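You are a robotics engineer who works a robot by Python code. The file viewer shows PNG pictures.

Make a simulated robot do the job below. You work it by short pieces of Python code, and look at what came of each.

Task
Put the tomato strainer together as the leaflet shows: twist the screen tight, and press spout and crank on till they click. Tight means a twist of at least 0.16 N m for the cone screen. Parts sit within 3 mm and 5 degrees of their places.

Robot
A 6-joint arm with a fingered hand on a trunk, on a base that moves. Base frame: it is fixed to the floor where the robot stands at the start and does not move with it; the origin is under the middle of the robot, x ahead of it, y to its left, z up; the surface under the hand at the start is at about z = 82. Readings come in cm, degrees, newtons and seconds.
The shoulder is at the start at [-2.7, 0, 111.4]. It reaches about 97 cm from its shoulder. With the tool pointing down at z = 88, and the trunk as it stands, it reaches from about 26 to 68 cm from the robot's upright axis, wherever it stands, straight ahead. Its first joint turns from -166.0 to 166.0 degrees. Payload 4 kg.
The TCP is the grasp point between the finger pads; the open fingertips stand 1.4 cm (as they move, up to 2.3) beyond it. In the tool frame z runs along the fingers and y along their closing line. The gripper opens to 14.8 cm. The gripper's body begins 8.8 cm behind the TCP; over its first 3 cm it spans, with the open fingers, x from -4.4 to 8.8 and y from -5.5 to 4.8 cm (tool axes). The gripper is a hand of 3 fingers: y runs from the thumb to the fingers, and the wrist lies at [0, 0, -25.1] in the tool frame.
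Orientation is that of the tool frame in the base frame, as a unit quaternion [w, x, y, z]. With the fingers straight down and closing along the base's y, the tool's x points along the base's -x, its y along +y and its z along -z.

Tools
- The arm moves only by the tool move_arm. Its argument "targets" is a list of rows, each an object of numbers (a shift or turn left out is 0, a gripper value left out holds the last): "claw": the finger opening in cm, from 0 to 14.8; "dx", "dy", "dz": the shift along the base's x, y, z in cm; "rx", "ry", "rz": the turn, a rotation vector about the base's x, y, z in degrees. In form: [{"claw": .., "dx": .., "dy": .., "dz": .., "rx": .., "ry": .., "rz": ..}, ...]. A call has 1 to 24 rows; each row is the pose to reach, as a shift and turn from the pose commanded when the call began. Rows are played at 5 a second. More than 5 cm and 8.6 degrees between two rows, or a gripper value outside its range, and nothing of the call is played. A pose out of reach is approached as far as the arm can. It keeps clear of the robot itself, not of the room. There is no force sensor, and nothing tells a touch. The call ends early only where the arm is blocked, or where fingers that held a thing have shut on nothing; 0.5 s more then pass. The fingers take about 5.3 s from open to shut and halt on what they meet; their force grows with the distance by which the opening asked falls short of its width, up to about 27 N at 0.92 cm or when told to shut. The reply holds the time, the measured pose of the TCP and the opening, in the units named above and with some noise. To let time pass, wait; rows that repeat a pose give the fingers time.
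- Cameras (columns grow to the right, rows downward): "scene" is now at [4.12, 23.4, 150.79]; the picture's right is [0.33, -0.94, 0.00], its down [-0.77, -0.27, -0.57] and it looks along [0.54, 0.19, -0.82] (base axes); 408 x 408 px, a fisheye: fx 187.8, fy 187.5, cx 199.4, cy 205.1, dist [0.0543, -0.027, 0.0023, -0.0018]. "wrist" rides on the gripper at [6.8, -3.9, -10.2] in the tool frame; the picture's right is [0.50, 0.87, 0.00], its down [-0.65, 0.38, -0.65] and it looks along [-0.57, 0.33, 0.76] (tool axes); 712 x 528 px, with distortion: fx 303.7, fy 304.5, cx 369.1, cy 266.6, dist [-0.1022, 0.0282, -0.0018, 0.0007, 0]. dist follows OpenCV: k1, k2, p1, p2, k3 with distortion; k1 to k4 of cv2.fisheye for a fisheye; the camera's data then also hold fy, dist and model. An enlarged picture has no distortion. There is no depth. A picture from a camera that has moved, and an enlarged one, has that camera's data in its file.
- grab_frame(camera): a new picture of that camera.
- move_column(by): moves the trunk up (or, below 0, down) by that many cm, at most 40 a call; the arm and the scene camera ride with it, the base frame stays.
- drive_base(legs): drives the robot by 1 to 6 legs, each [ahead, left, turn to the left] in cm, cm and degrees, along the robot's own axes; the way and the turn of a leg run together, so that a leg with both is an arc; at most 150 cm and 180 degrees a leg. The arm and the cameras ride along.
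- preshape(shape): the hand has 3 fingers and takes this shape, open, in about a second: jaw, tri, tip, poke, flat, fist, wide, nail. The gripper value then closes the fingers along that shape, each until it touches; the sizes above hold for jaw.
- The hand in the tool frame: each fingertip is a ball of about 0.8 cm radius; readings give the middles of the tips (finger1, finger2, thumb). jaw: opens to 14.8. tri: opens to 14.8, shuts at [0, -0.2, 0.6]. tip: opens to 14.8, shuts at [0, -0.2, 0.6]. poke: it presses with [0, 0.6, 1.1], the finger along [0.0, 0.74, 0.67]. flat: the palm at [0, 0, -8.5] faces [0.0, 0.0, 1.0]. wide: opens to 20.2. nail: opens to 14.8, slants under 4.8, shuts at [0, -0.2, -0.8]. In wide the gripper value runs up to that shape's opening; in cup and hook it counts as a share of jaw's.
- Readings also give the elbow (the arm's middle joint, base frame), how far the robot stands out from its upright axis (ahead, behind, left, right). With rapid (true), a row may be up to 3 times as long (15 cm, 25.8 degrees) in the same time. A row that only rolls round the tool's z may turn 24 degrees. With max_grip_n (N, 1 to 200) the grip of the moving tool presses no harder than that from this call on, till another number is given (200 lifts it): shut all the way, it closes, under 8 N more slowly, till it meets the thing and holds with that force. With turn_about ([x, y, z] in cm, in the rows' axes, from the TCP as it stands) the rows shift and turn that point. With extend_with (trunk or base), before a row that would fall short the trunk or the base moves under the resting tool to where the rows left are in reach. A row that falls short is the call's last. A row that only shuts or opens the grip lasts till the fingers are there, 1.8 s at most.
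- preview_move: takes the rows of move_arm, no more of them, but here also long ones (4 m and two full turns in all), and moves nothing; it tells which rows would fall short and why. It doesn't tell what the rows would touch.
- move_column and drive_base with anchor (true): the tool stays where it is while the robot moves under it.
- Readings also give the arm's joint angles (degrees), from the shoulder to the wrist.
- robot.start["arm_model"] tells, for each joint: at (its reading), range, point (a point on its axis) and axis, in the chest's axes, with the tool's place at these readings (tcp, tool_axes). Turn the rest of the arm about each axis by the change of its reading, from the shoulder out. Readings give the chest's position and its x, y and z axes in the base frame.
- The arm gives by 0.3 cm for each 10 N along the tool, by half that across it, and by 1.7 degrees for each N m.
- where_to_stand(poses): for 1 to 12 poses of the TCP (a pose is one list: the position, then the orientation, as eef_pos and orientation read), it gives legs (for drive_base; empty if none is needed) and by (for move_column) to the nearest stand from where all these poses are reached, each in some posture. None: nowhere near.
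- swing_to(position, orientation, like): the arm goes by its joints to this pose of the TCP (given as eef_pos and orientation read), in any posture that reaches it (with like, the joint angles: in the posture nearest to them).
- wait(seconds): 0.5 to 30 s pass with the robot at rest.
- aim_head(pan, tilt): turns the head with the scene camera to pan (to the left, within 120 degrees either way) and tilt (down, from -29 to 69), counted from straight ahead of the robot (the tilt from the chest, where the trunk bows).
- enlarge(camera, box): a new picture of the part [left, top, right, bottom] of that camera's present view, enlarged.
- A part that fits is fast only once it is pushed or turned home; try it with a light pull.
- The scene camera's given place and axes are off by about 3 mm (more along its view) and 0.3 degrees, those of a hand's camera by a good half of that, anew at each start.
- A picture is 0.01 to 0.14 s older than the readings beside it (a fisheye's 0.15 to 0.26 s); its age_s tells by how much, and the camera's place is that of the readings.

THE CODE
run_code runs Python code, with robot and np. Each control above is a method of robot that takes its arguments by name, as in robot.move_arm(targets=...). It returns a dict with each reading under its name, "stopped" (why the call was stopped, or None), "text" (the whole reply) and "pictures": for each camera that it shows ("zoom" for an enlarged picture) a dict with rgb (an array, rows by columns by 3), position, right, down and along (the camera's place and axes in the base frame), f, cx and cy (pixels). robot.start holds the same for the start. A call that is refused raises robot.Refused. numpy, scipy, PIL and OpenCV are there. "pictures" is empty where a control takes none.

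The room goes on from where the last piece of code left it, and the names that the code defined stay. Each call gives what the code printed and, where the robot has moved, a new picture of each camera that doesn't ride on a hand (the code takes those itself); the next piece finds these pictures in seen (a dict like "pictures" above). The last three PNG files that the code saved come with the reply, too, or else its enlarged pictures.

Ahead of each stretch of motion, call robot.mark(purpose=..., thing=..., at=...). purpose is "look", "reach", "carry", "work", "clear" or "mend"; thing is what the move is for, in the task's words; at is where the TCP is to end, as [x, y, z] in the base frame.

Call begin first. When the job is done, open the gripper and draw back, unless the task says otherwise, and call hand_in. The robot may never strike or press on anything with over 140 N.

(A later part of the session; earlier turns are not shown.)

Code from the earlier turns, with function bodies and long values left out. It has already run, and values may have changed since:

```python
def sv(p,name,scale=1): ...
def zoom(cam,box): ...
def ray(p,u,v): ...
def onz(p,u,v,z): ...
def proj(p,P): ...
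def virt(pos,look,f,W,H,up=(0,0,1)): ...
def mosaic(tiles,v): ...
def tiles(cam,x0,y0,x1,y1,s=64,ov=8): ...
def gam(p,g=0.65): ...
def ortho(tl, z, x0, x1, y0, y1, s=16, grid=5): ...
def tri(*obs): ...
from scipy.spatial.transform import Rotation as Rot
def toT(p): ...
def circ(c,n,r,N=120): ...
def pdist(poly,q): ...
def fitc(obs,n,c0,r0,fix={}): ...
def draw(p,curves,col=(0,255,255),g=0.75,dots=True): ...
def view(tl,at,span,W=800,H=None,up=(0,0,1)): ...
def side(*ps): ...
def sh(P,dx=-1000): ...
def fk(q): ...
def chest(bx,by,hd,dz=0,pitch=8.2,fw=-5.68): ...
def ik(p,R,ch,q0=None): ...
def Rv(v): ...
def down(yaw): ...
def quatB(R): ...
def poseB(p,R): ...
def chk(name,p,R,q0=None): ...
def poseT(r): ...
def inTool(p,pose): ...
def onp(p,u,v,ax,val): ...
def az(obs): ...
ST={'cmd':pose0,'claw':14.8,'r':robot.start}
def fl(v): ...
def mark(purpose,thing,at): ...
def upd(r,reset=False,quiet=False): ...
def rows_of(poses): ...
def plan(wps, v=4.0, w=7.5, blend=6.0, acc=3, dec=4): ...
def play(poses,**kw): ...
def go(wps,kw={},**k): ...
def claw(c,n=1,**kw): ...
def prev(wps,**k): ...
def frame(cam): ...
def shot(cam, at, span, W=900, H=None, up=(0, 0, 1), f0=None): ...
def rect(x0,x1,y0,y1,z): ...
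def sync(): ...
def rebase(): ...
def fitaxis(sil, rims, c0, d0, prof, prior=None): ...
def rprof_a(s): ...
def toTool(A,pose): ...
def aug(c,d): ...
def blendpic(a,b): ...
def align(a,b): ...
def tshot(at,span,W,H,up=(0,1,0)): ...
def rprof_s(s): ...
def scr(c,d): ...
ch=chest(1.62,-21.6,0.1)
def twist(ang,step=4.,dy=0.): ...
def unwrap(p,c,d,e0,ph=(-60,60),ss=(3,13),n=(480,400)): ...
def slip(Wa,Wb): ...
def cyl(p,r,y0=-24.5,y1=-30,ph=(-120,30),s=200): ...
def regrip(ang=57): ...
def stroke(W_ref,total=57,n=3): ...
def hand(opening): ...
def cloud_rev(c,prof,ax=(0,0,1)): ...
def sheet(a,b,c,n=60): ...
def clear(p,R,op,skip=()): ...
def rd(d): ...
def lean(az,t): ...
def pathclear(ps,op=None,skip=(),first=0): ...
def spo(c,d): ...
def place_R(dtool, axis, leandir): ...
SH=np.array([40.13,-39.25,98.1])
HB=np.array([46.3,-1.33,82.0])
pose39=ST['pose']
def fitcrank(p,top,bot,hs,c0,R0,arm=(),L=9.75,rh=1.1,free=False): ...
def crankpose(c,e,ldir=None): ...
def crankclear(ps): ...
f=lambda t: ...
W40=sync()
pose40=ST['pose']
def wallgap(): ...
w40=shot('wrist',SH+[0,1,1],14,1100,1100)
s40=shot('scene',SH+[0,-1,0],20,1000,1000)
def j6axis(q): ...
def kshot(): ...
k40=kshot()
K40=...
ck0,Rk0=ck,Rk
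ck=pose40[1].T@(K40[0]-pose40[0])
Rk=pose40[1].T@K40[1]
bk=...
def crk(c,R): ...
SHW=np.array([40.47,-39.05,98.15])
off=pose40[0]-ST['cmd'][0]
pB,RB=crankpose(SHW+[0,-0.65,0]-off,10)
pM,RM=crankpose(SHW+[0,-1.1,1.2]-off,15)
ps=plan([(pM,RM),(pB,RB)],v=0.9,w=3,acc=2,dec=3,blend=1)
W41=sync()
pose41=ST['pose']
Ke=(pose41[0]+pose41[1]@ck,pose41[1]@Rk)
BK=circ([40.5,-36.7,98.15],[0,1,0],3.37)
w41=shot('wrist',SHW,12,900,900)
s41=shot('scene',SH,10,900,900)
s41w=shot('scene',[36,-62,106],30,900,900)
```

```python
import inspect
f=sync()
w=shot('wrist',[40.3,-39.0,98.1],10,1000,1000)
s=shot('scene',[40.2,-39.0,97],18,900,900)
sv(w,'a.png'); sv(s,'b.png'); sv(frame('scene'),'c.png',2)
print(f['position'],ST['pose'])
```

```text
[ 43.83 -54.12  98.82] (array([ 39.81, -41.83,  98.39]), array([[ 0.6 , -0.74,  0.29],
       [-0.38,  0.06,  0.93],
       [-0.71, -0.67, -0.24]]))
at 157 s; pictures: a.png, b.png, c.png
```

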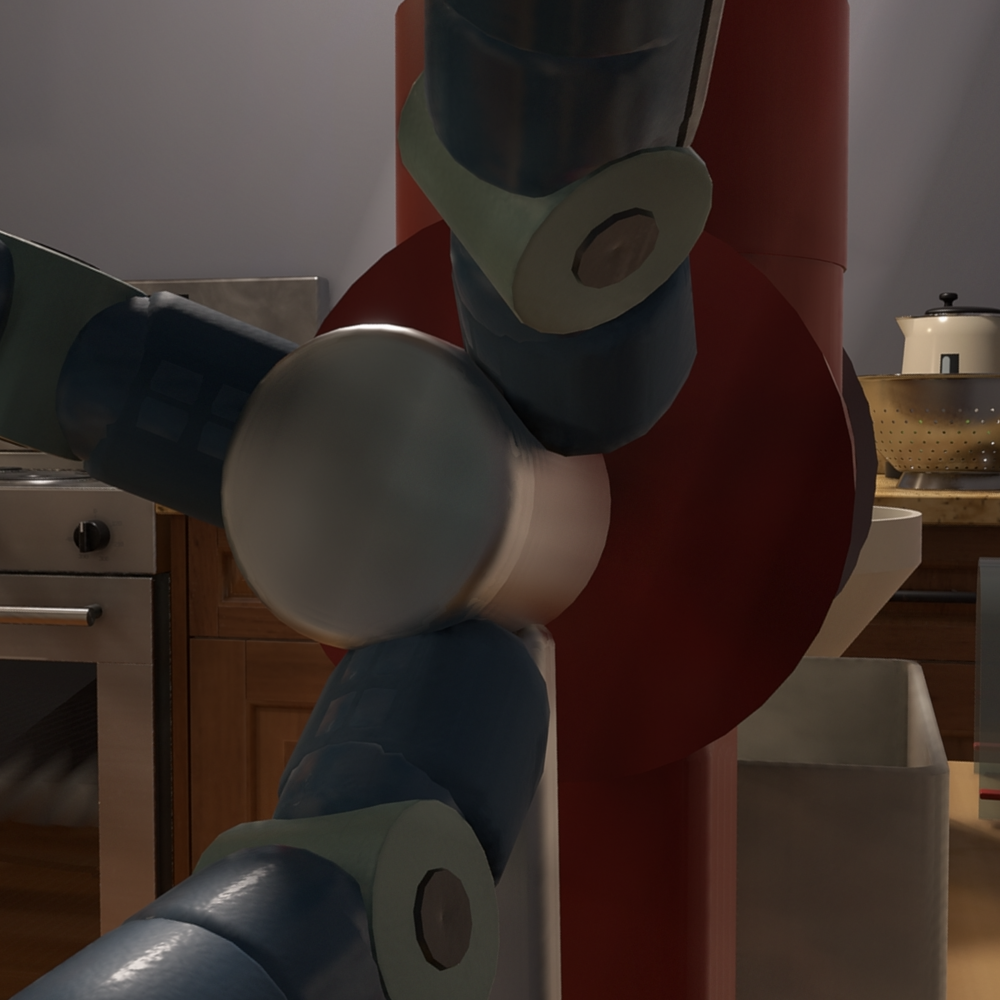

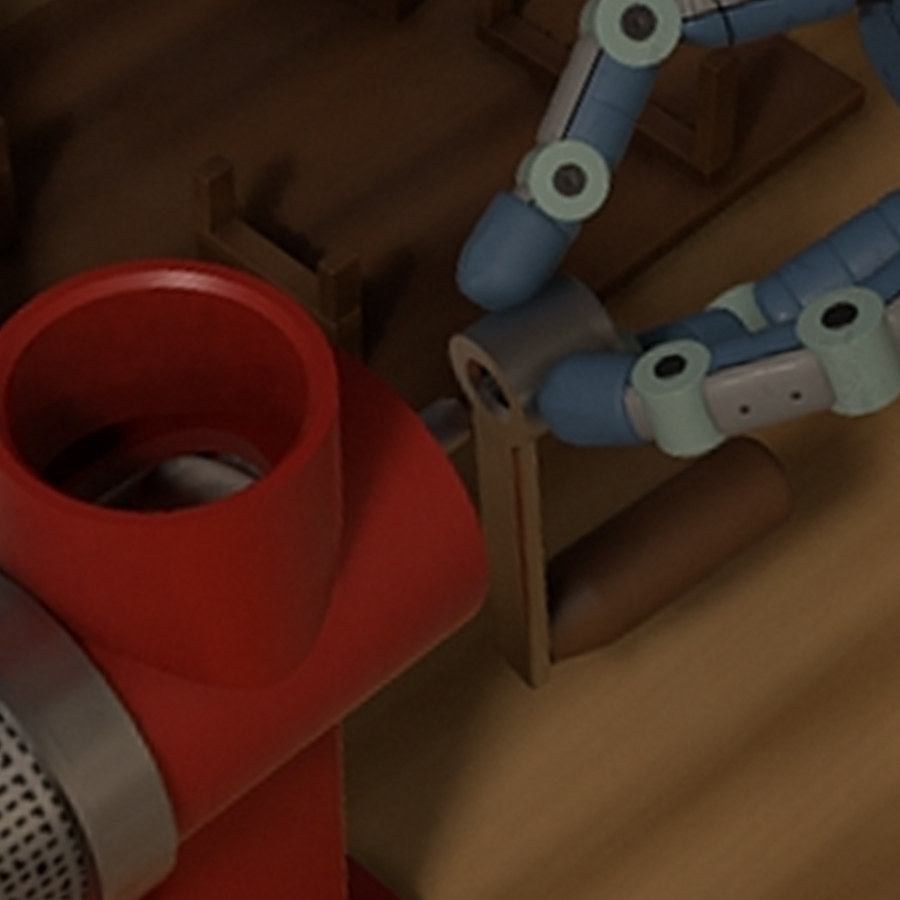

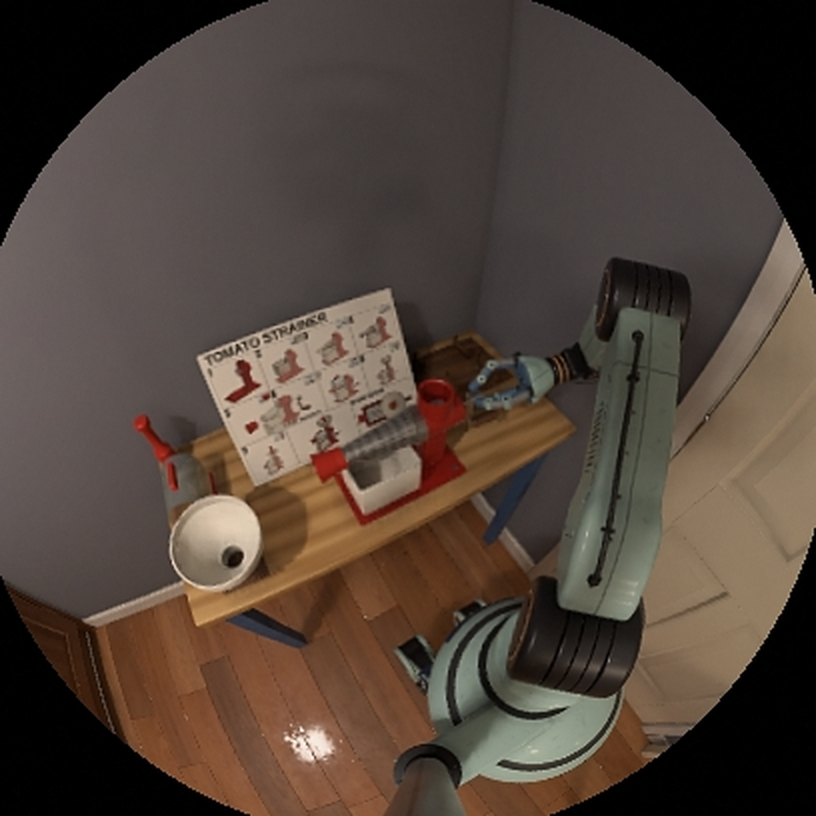

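```python
lf=shot('scene',[59.6,-17,95.5],50,1500,1100)
sv(lf,'a.png')
s=shot('scene',[40.2,-39.3,98.1],8,900,900); sv(gam(s,0.7) if True else s,'b.png')
for d,e in [(-0.65,10),(-0.3,8),(0,6.5),(0.3,4.7),(0.6,2.7),(1.0,0),(1.5,0),(2,0),(0,0),(0,3)]:
    p,R=crankpose(SHW+[0.1,d,0.08]-off,e); print(d,e,p,p-R[:,2]*25.1)
wallgap()
```

```text
-0.65 10 [ 40.07 -41.9   98.39] [ 32.61 -65.06 104.57]
-0.3 8 [ 40.12 -41.57  98.34] [ 33.3  -65.05 104.01]
0 6.5 [ 40.17 -41.29  98.3 ] [ 33.81 -64.99 103.58]
0.3 4.7 [ 40.22 -41.    98.26] [ 34.44 -64.95 103.05]
0.6 2.7 [ 40.28 -40.71  98.21] [ 35.15 -64.91 102.47]
1.0 0 [ 40.36 -40.32  98.15] [ 36.11 -64.81 101.67]
1.5 0 [ 40.36 -39.82  98.15] [ 36.11 -64.31 101.67]
2 0 [ 40.36 -39.32  98.15] [ 36.11 -63.81 101.67]
0 0 [ 40.36 -41.32  98.15] [ 36.11 -65.81 101.67]
0 3 [ 40.27 -41.31  98.22] [ 35.04 -65.47 102.56]
wrist [ 32.52 -65.05 104.54] rightmost -70.64 beyond wrist 5.59
at 157 s; pictures: a.png, b.png
```

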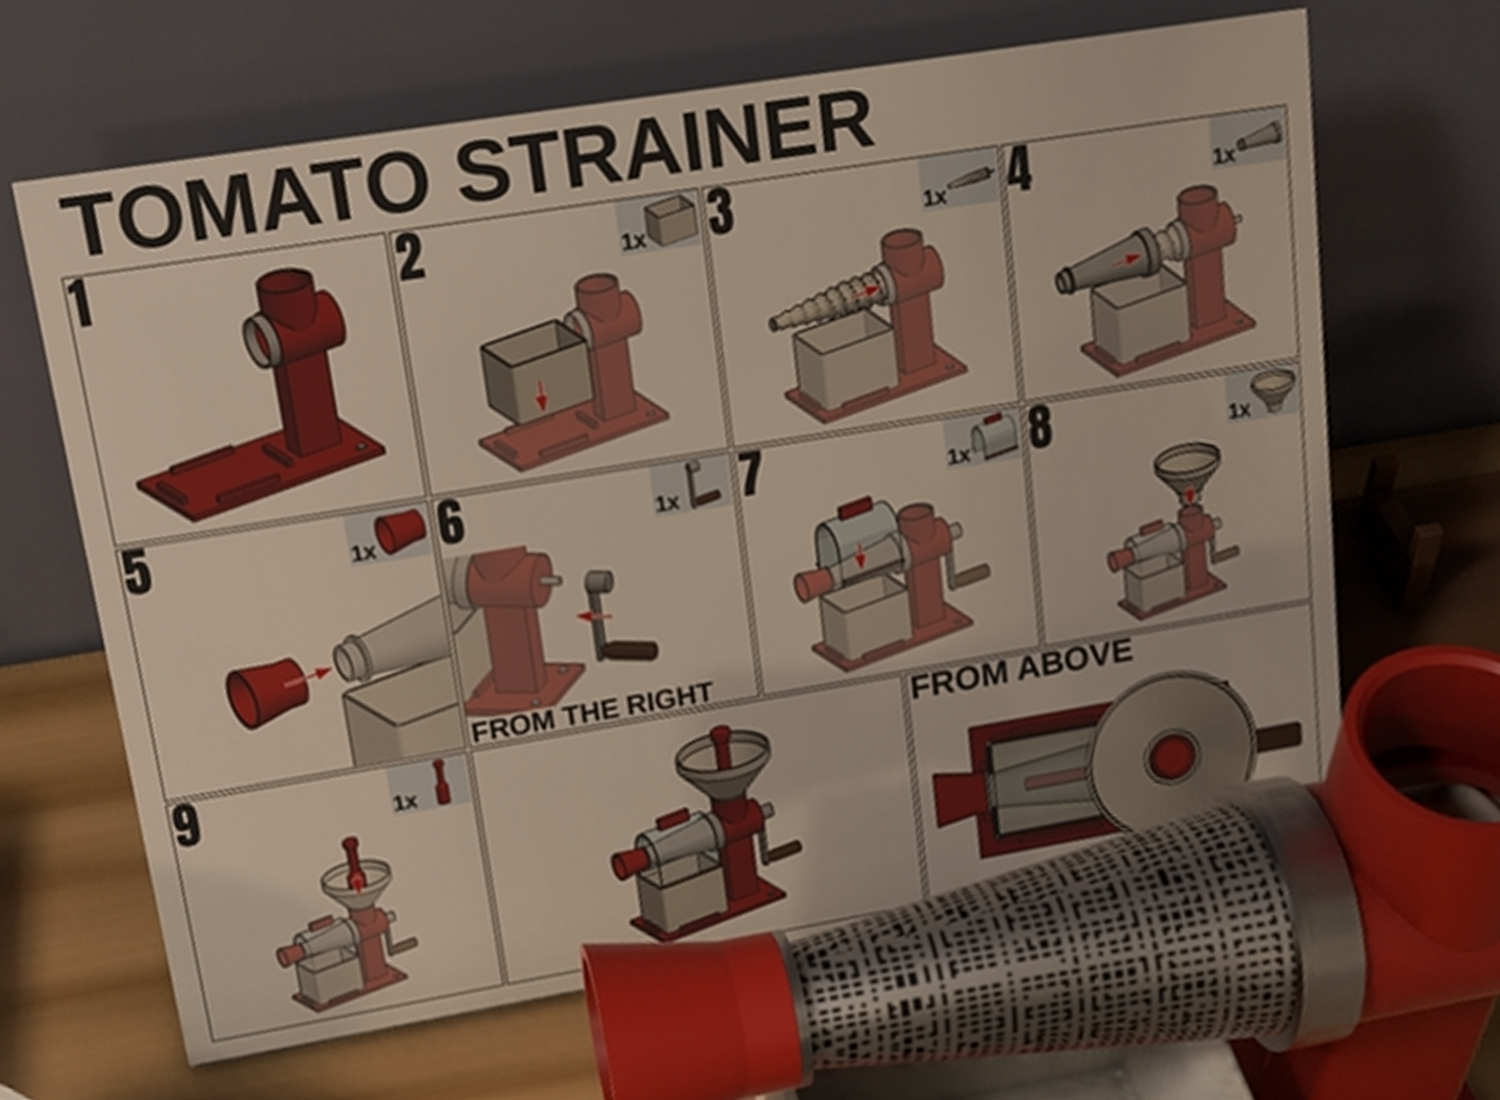

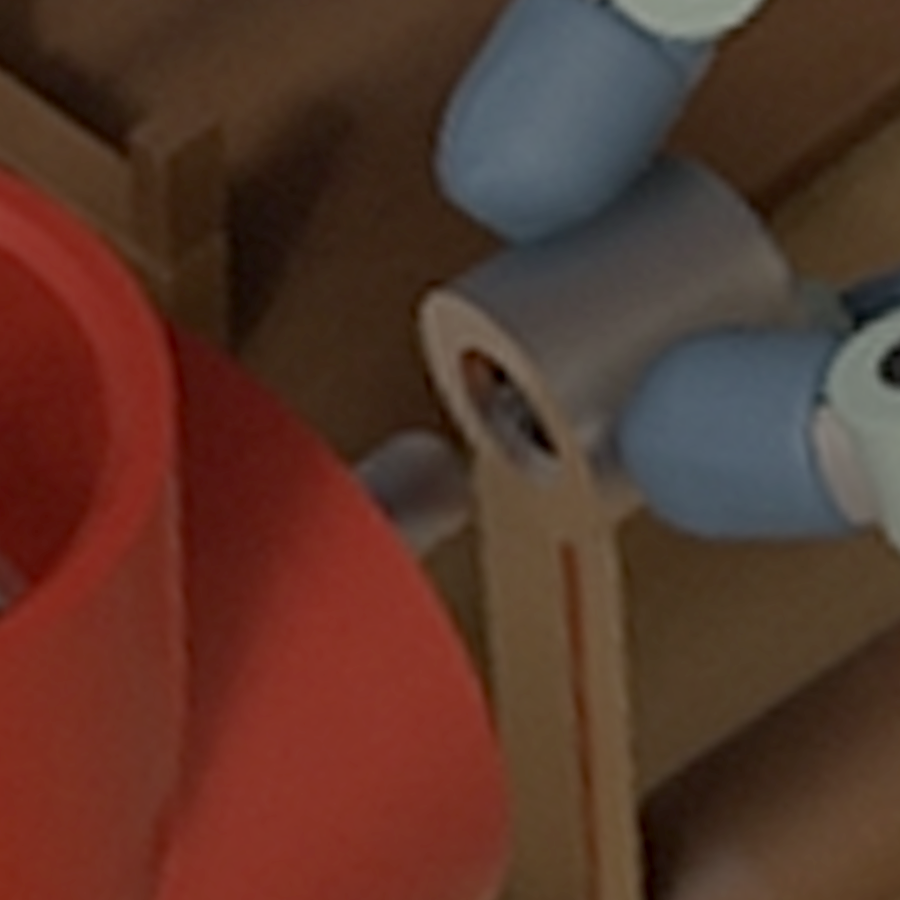

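```python
L=np.array([[40.13,y,98.1] for y in np.linspace(-36,-41,11)])
print(proj(s,L))
for nm,q in [('sock',(513,410)),('shaftTopEdge',(390,442)),('shaftBotEdge',(440,540))]:
    o,d=ray(s,*q); n=np.cross(d,[0,1,0]); n/=np.linalg.norm(n); print(nm,(np.array([40.13,0,98.1])-o)@n,n)
g=gam(s,0.7)
sv(draw(g,[L,circ([40.13,-39.05,98.1],[0,1,0],0.55),circ([40.13,-36.7,98.1],[0,1,0],3.3)]),'b.png')
```

```text
[[187.44 651.78]
 [228.76 621.18]
 [269.8  590.79]
 [310.57 560.6 ]
 [351.06 530.62]
 [391.28 500.83]
 [431.24 471.25]
 [470.93 441.85]
 [510.36 412.66]
 [549.53 383.65]
 [588.45 354.83]]
sock -0.005038662409641999 [ 0.84 -0.    0.54]
shaftTopEdge -0.4255705041745272 [ 0.84 -0.    0.55]
shaftBotEdge 0.5349327619796502 [ 0.84 -0.    0.54]
at 157 s; pictures: b.png
```

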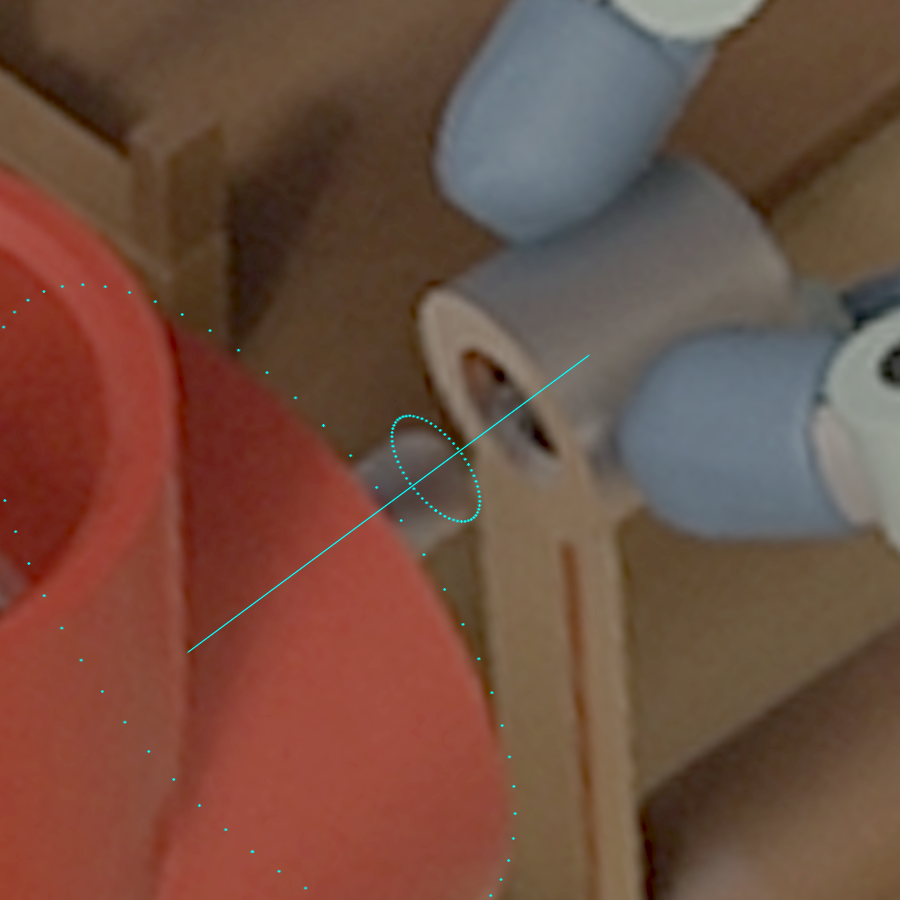

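```python
C0=SHW-off+[-0.01,0,-0.01]
mark('carry','crank',crankpose(C0+[0,1.2,0],0)[0])
ps=[crankpose(C0+[0,d,0],e)+(None,) for d,e in [(-0.5,9),(-0.25,7.2),(0,5.3),(0.2,3.7),(0.4,2.2),(0.6,0.8),(0.8,0),(1.0,0),(1.2,0)]]
r=play(ps)
f=sync()
w=shot('wrist',[40.3,-39.0,98.1],10,900,900)
s=shot('scene',[40.2,-39.0,97],14,900,900)
sv(w,'a.png'); sv(gam(s,0.7),'b.png'); wallgap()
```

```text
t 159.0 stopped None | p [ 40.23 -40.09  98.11] err [-0.01  0.04  0.05] rot err [0.05 0.2  0.02] | w 1.94 tips [[1.7, 0.82, 0.5], [-1.5, 0.89, 0.52], [-0.03, -1.82, 0.6]] | q [48.6, 53.0, 0.0, 86.6, 55.8, 107.8, 72.9] base [19.05, -10.31, 57.4] chest [16.12, -15.24, 111.88]
wrist [ 35.94 -64.63 101.59] rightmost -69.64 beyond wrist 5.01
at 159 s; pictures: scene, a.png, b.png
```

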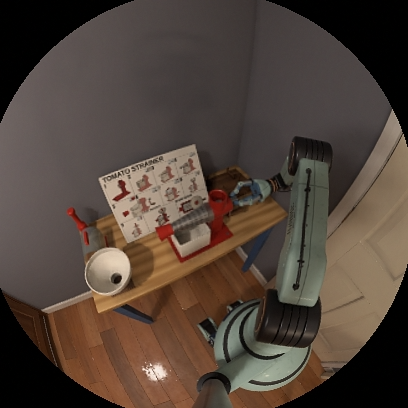

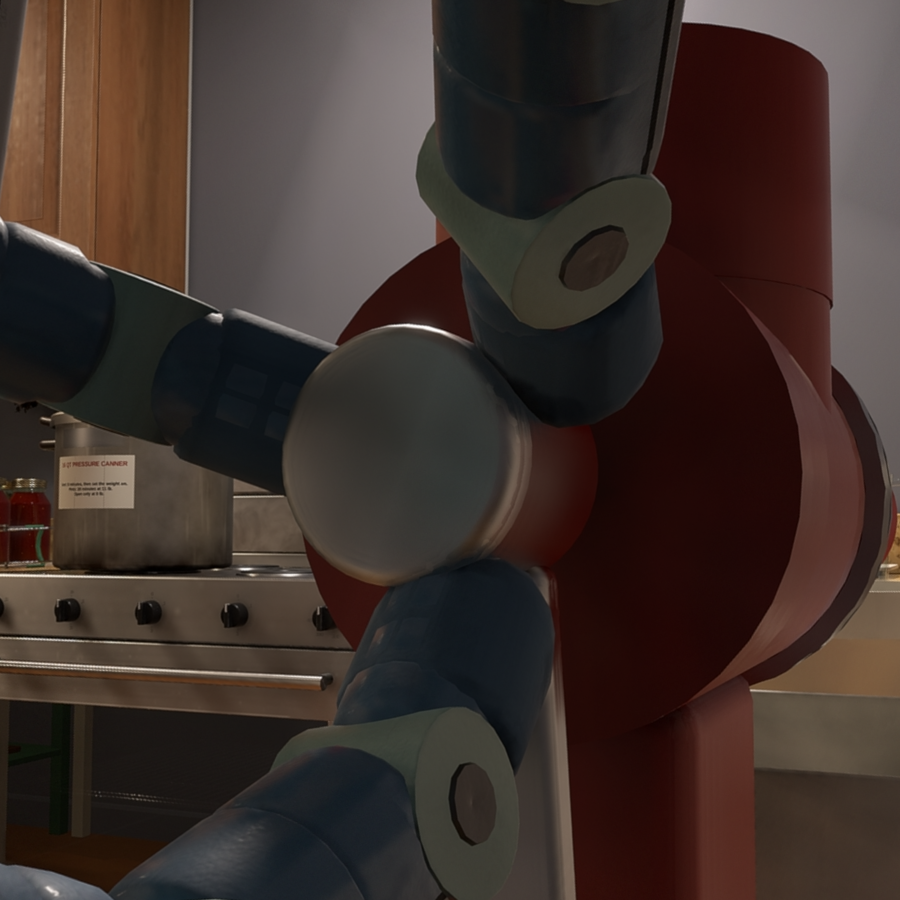

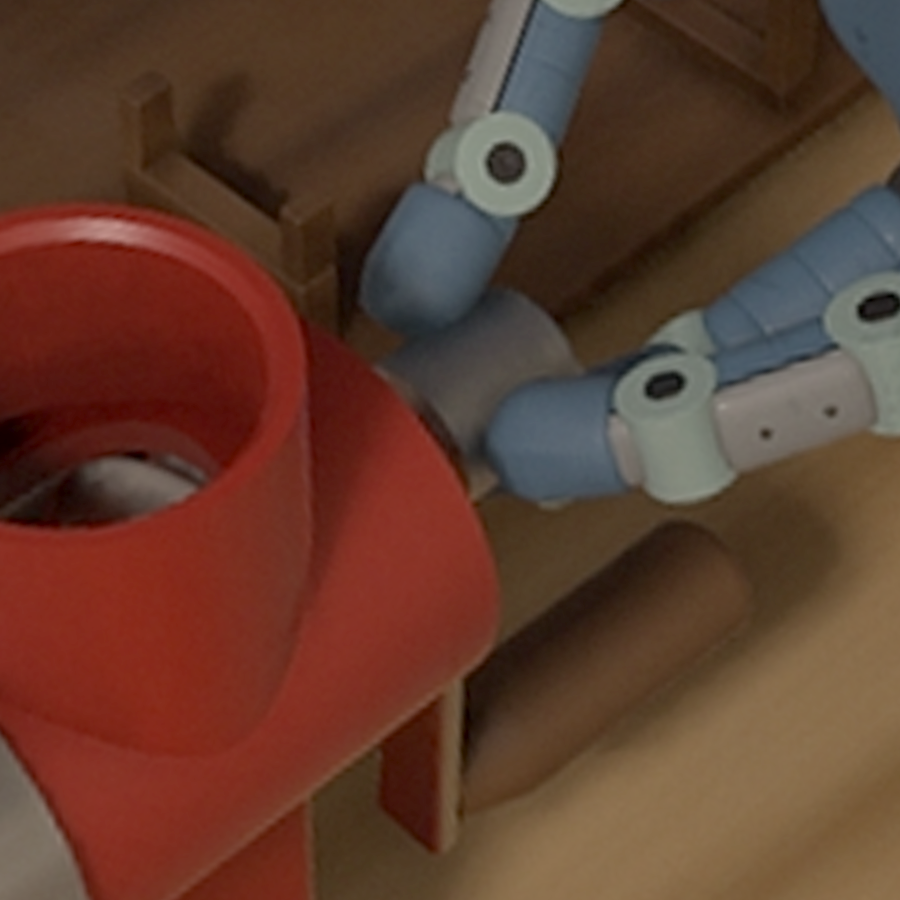

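```python
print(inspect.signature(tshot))
def hubshot():
    sync(); return tshot([0,0,0.8],9,800,800)
h0=hubshot()
mark('work','crank',crankpose(C0+[0,2.5,0],0)[0])
ps=[crankpose(C0+[0,d,0],0)+(0,) for d in [1.35,1.55,1.75,1.95,2.15,2.35,2.5]]
r=play(ps,max_grip_n=200)
h1=hubshot(); print('cam err',ST['pose'][0]-ST['cmd'][0], h0['pose'][0],h1['pose'][0])
s1=shot('scene',[40.2,-39.0,97],14,900,900)
sv(side(h0,h1),'a.png'); sv(gam(s1,0.7),'b.png')
```

```text
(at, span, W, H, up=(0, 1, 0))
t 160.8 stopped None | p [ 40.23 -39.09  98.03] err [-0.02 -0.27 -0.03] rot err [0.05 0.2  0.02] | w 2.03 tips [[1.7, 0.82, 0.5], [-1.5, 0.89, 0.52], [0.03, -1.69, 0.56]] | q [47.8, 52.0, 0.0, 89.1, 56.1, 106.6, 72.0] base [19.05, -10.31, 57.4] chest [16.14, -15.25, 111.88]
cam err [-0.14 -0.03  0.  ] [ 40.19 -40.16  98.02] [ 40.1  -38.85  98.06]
at 161 s; pictures: scene, a.png, b.png
```

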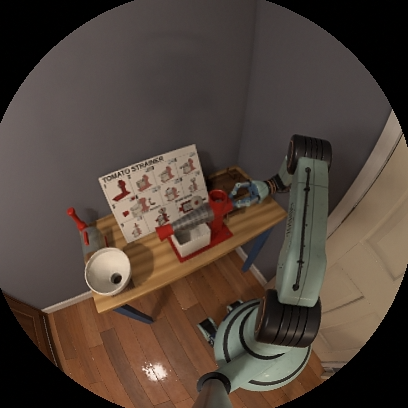

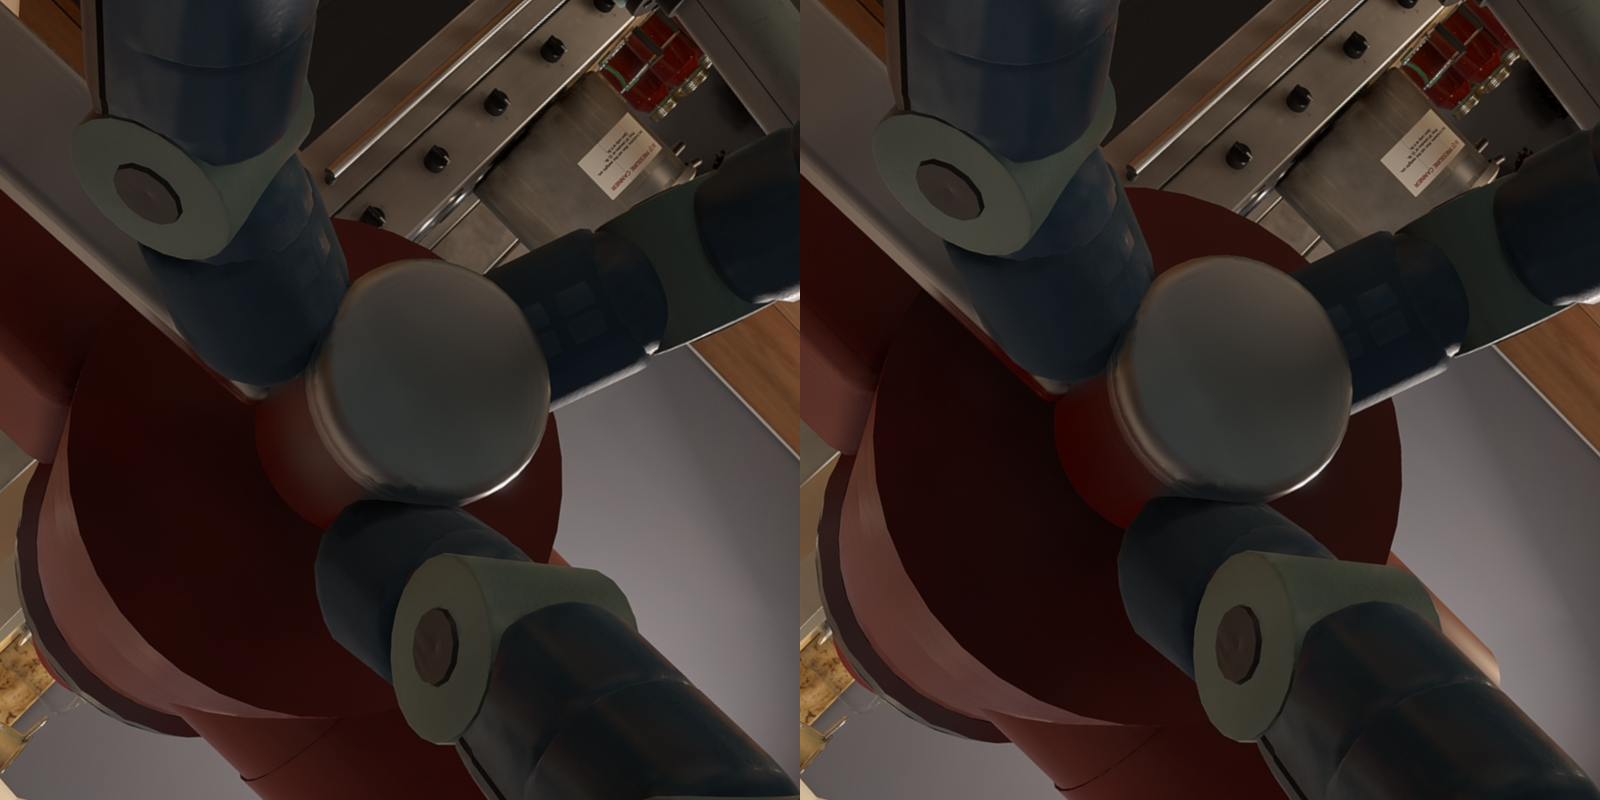

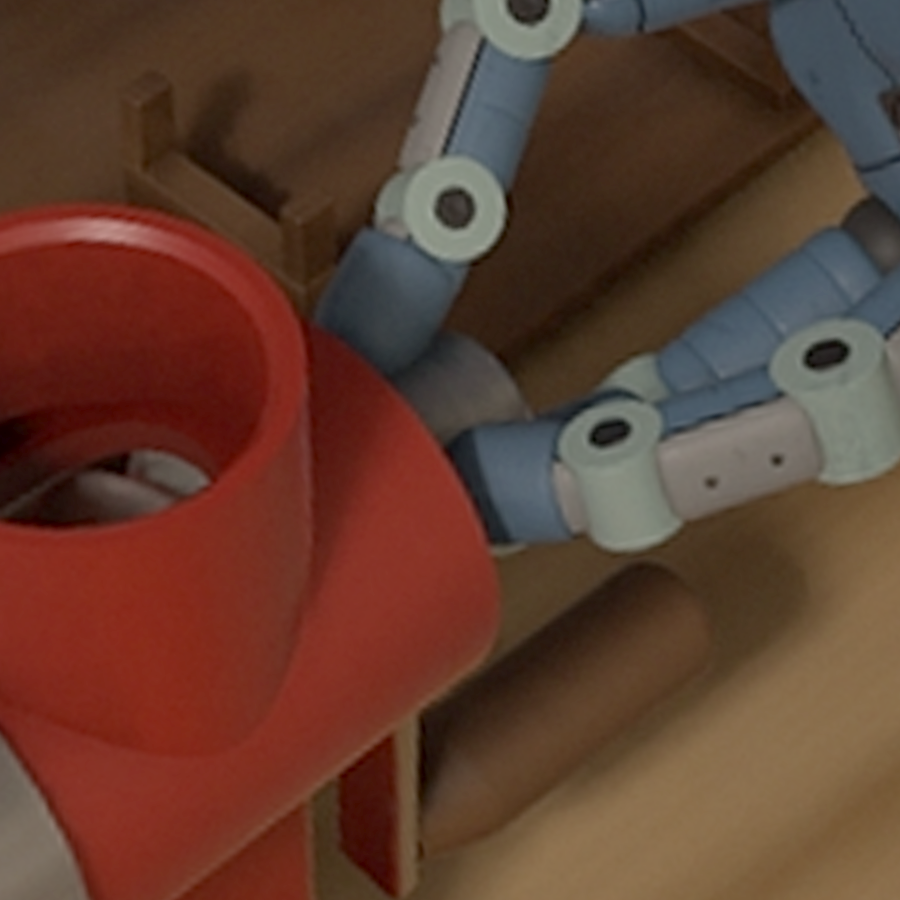

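```python
sA=s; sB=s1
a=view(sA['tiles'],[40.2,-32.6,102.5],7,800,800); b=view(sB['tiles'],[40.2,-32.6,102.5],7,800,800)
sv(side(gam(a,0.6),gam(b,0.6)),'a.png')
c=shot('scene',[40.2,-22,98],36,1500,1000); sv(gam(c,0.7),'b.png')
w=shot('wrist',[40.3,-37.0,96],14,1100,1100); sv(gam(w,0.5),'c.png')
```

```text
at 161 s; pictures: a.png, b.png, c.png
```

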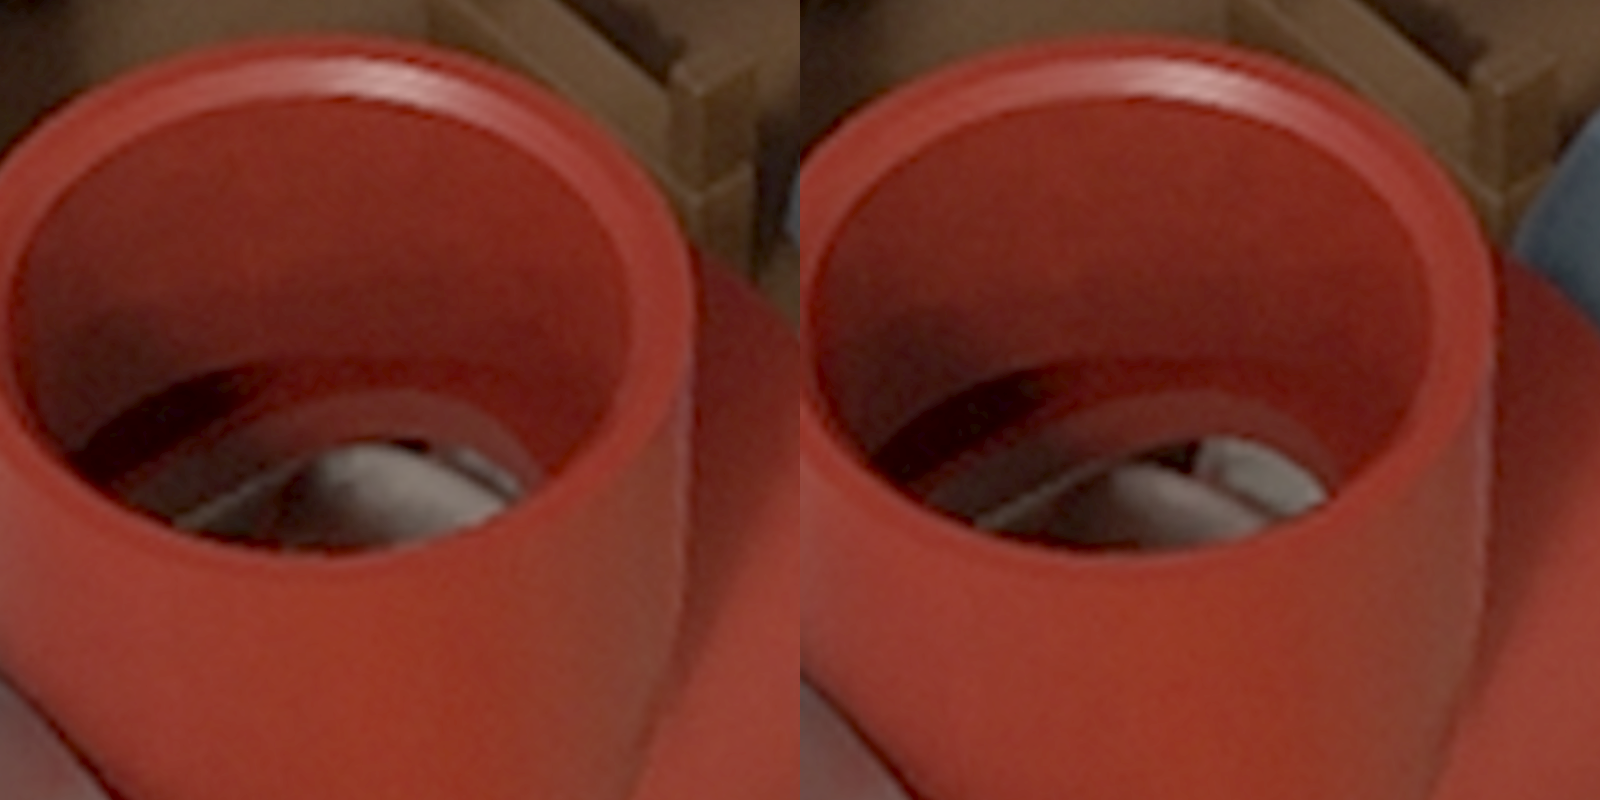

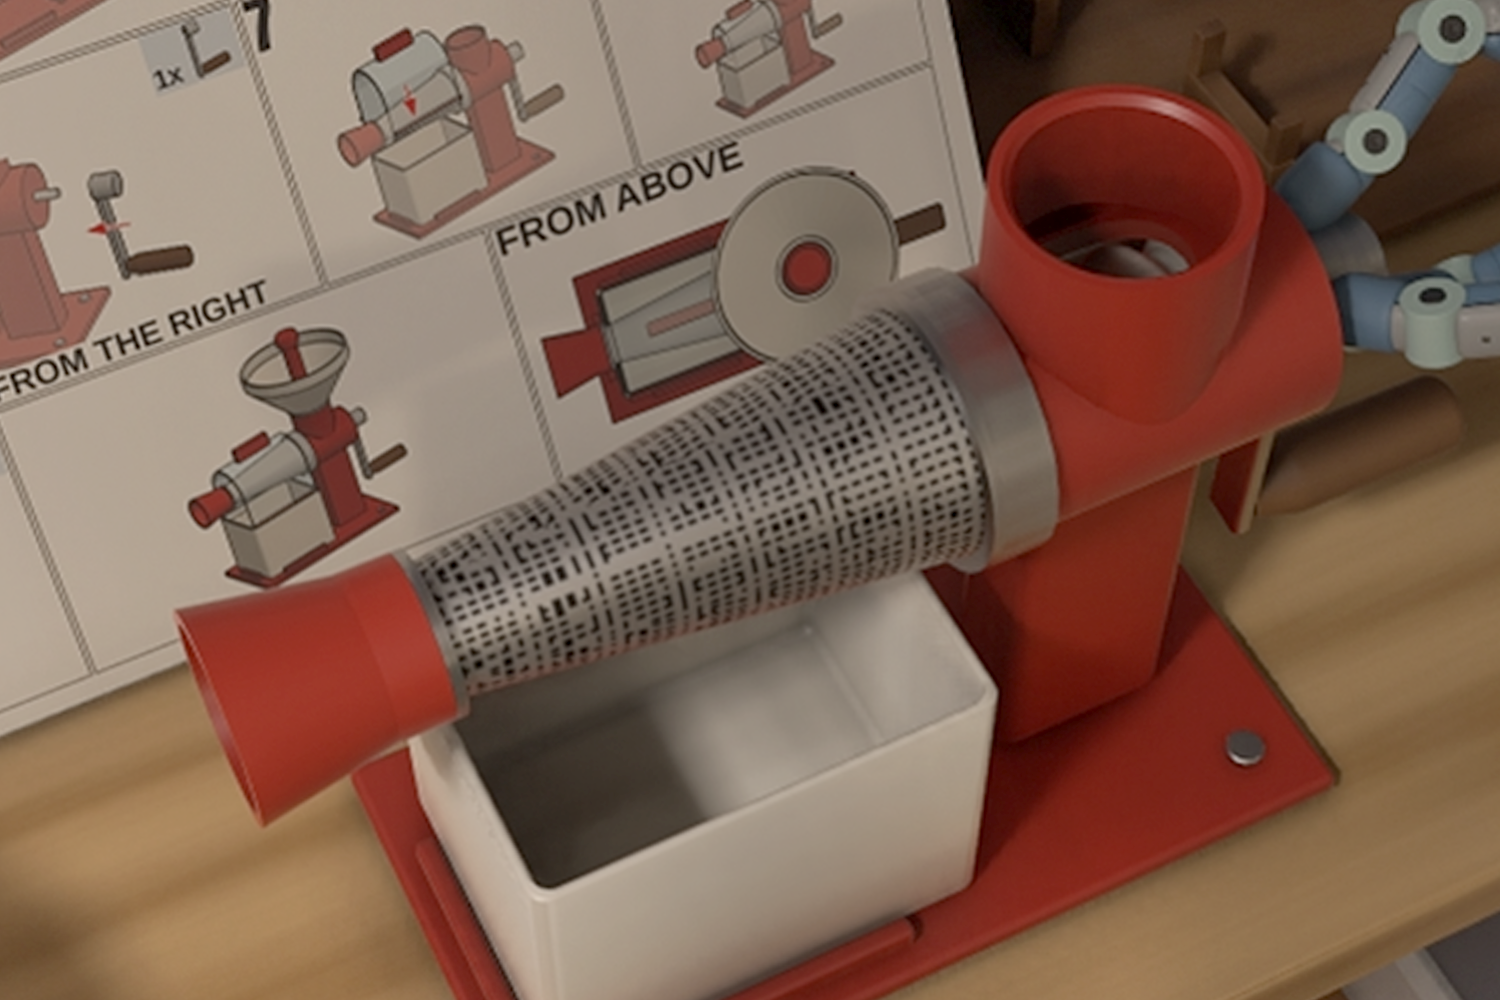

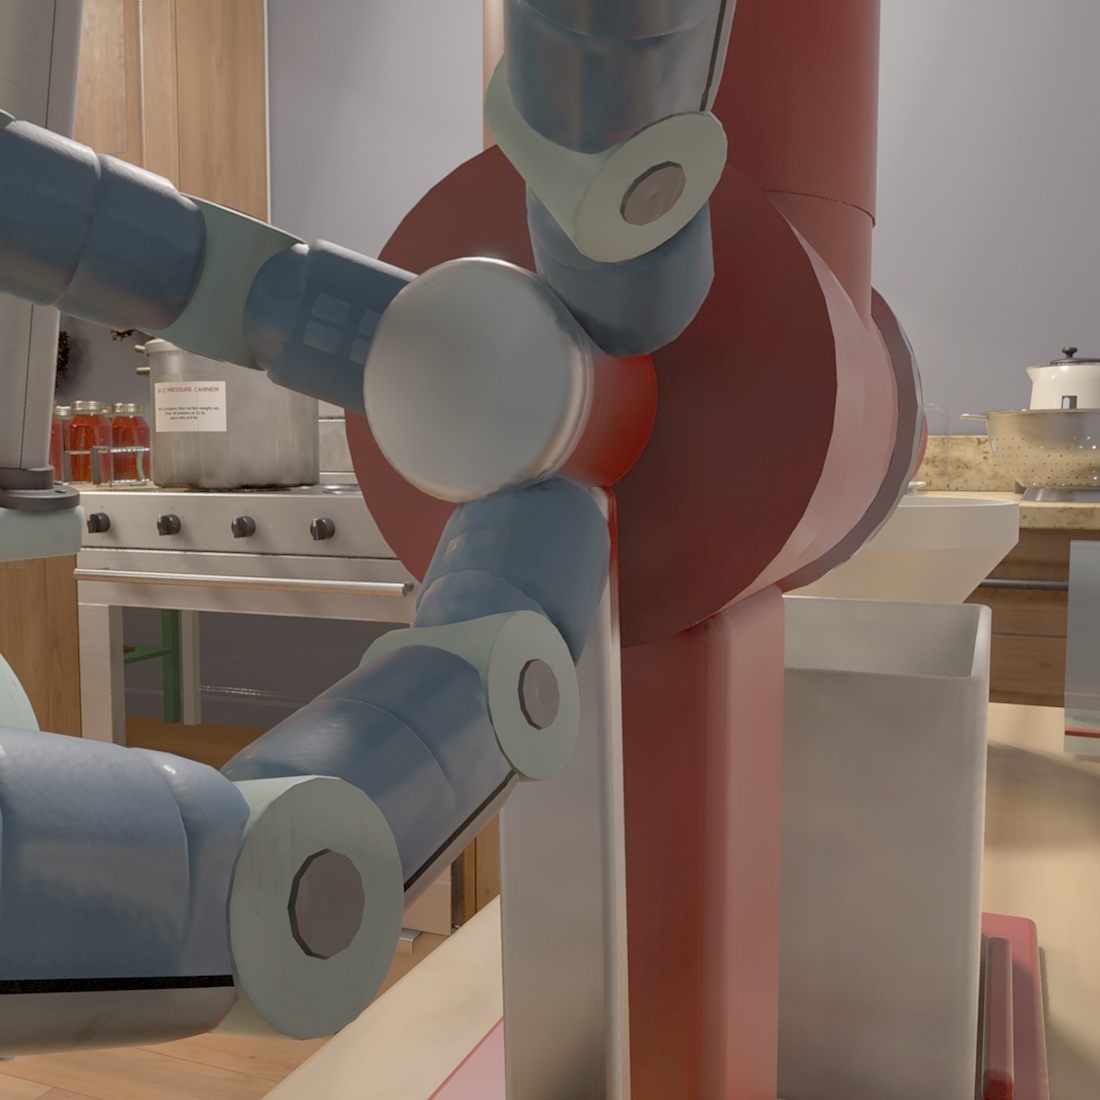

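```python
def neckshot(): return shot('scene',[40.2,-32.6,102.5],7,800,800)
N0=a; N1=b
mark('work','crank',crankpose(C0+[0,3.2,0],0)[0])
ps=[crankpose(C0+[0,d,0],0)+(None,) for d in [2.65,2.8,2.95,3.1,3.2]]
r=play(ps)
h2=hubshot(); print('cam err',ST['pose'][0]-ST['cmd'][0], h2['pose'][0])
N2=neckshot()
s2=shot('scene',[40.2,-39.0,97],14,900,900)
sv(side(h1,h2),'a.png'); sv(side(gam(s1,0.7),gam(s2,0.7)),'b.png'); sv(side(gam(N1,0.6),gam(N2,0.6)),'c.png')
```

```text
t 162.0 stopped None | p [ 40.21 -38.58  98.05] err [-0.04 -0.46 -0.01] rot err [0.08 0.06 0.05] | w 2.08 tips [[1.7, 0.82, 0.5], [-1.45, 0.89, 0.45], [0.03, -1.69, 0.56]] | q [47.5, 51.7, 0.0, 89.9, 56.3, 106.1, 71.6] base [19.06, -10.32, 57.4] chest [16.12, -15.24, 111.82]
cam err [-0.25 -0.44 -0.04] [ 40.   -38.57  98.02]
at 162 s; pictures: scene, a.png, b.png, c.png
```

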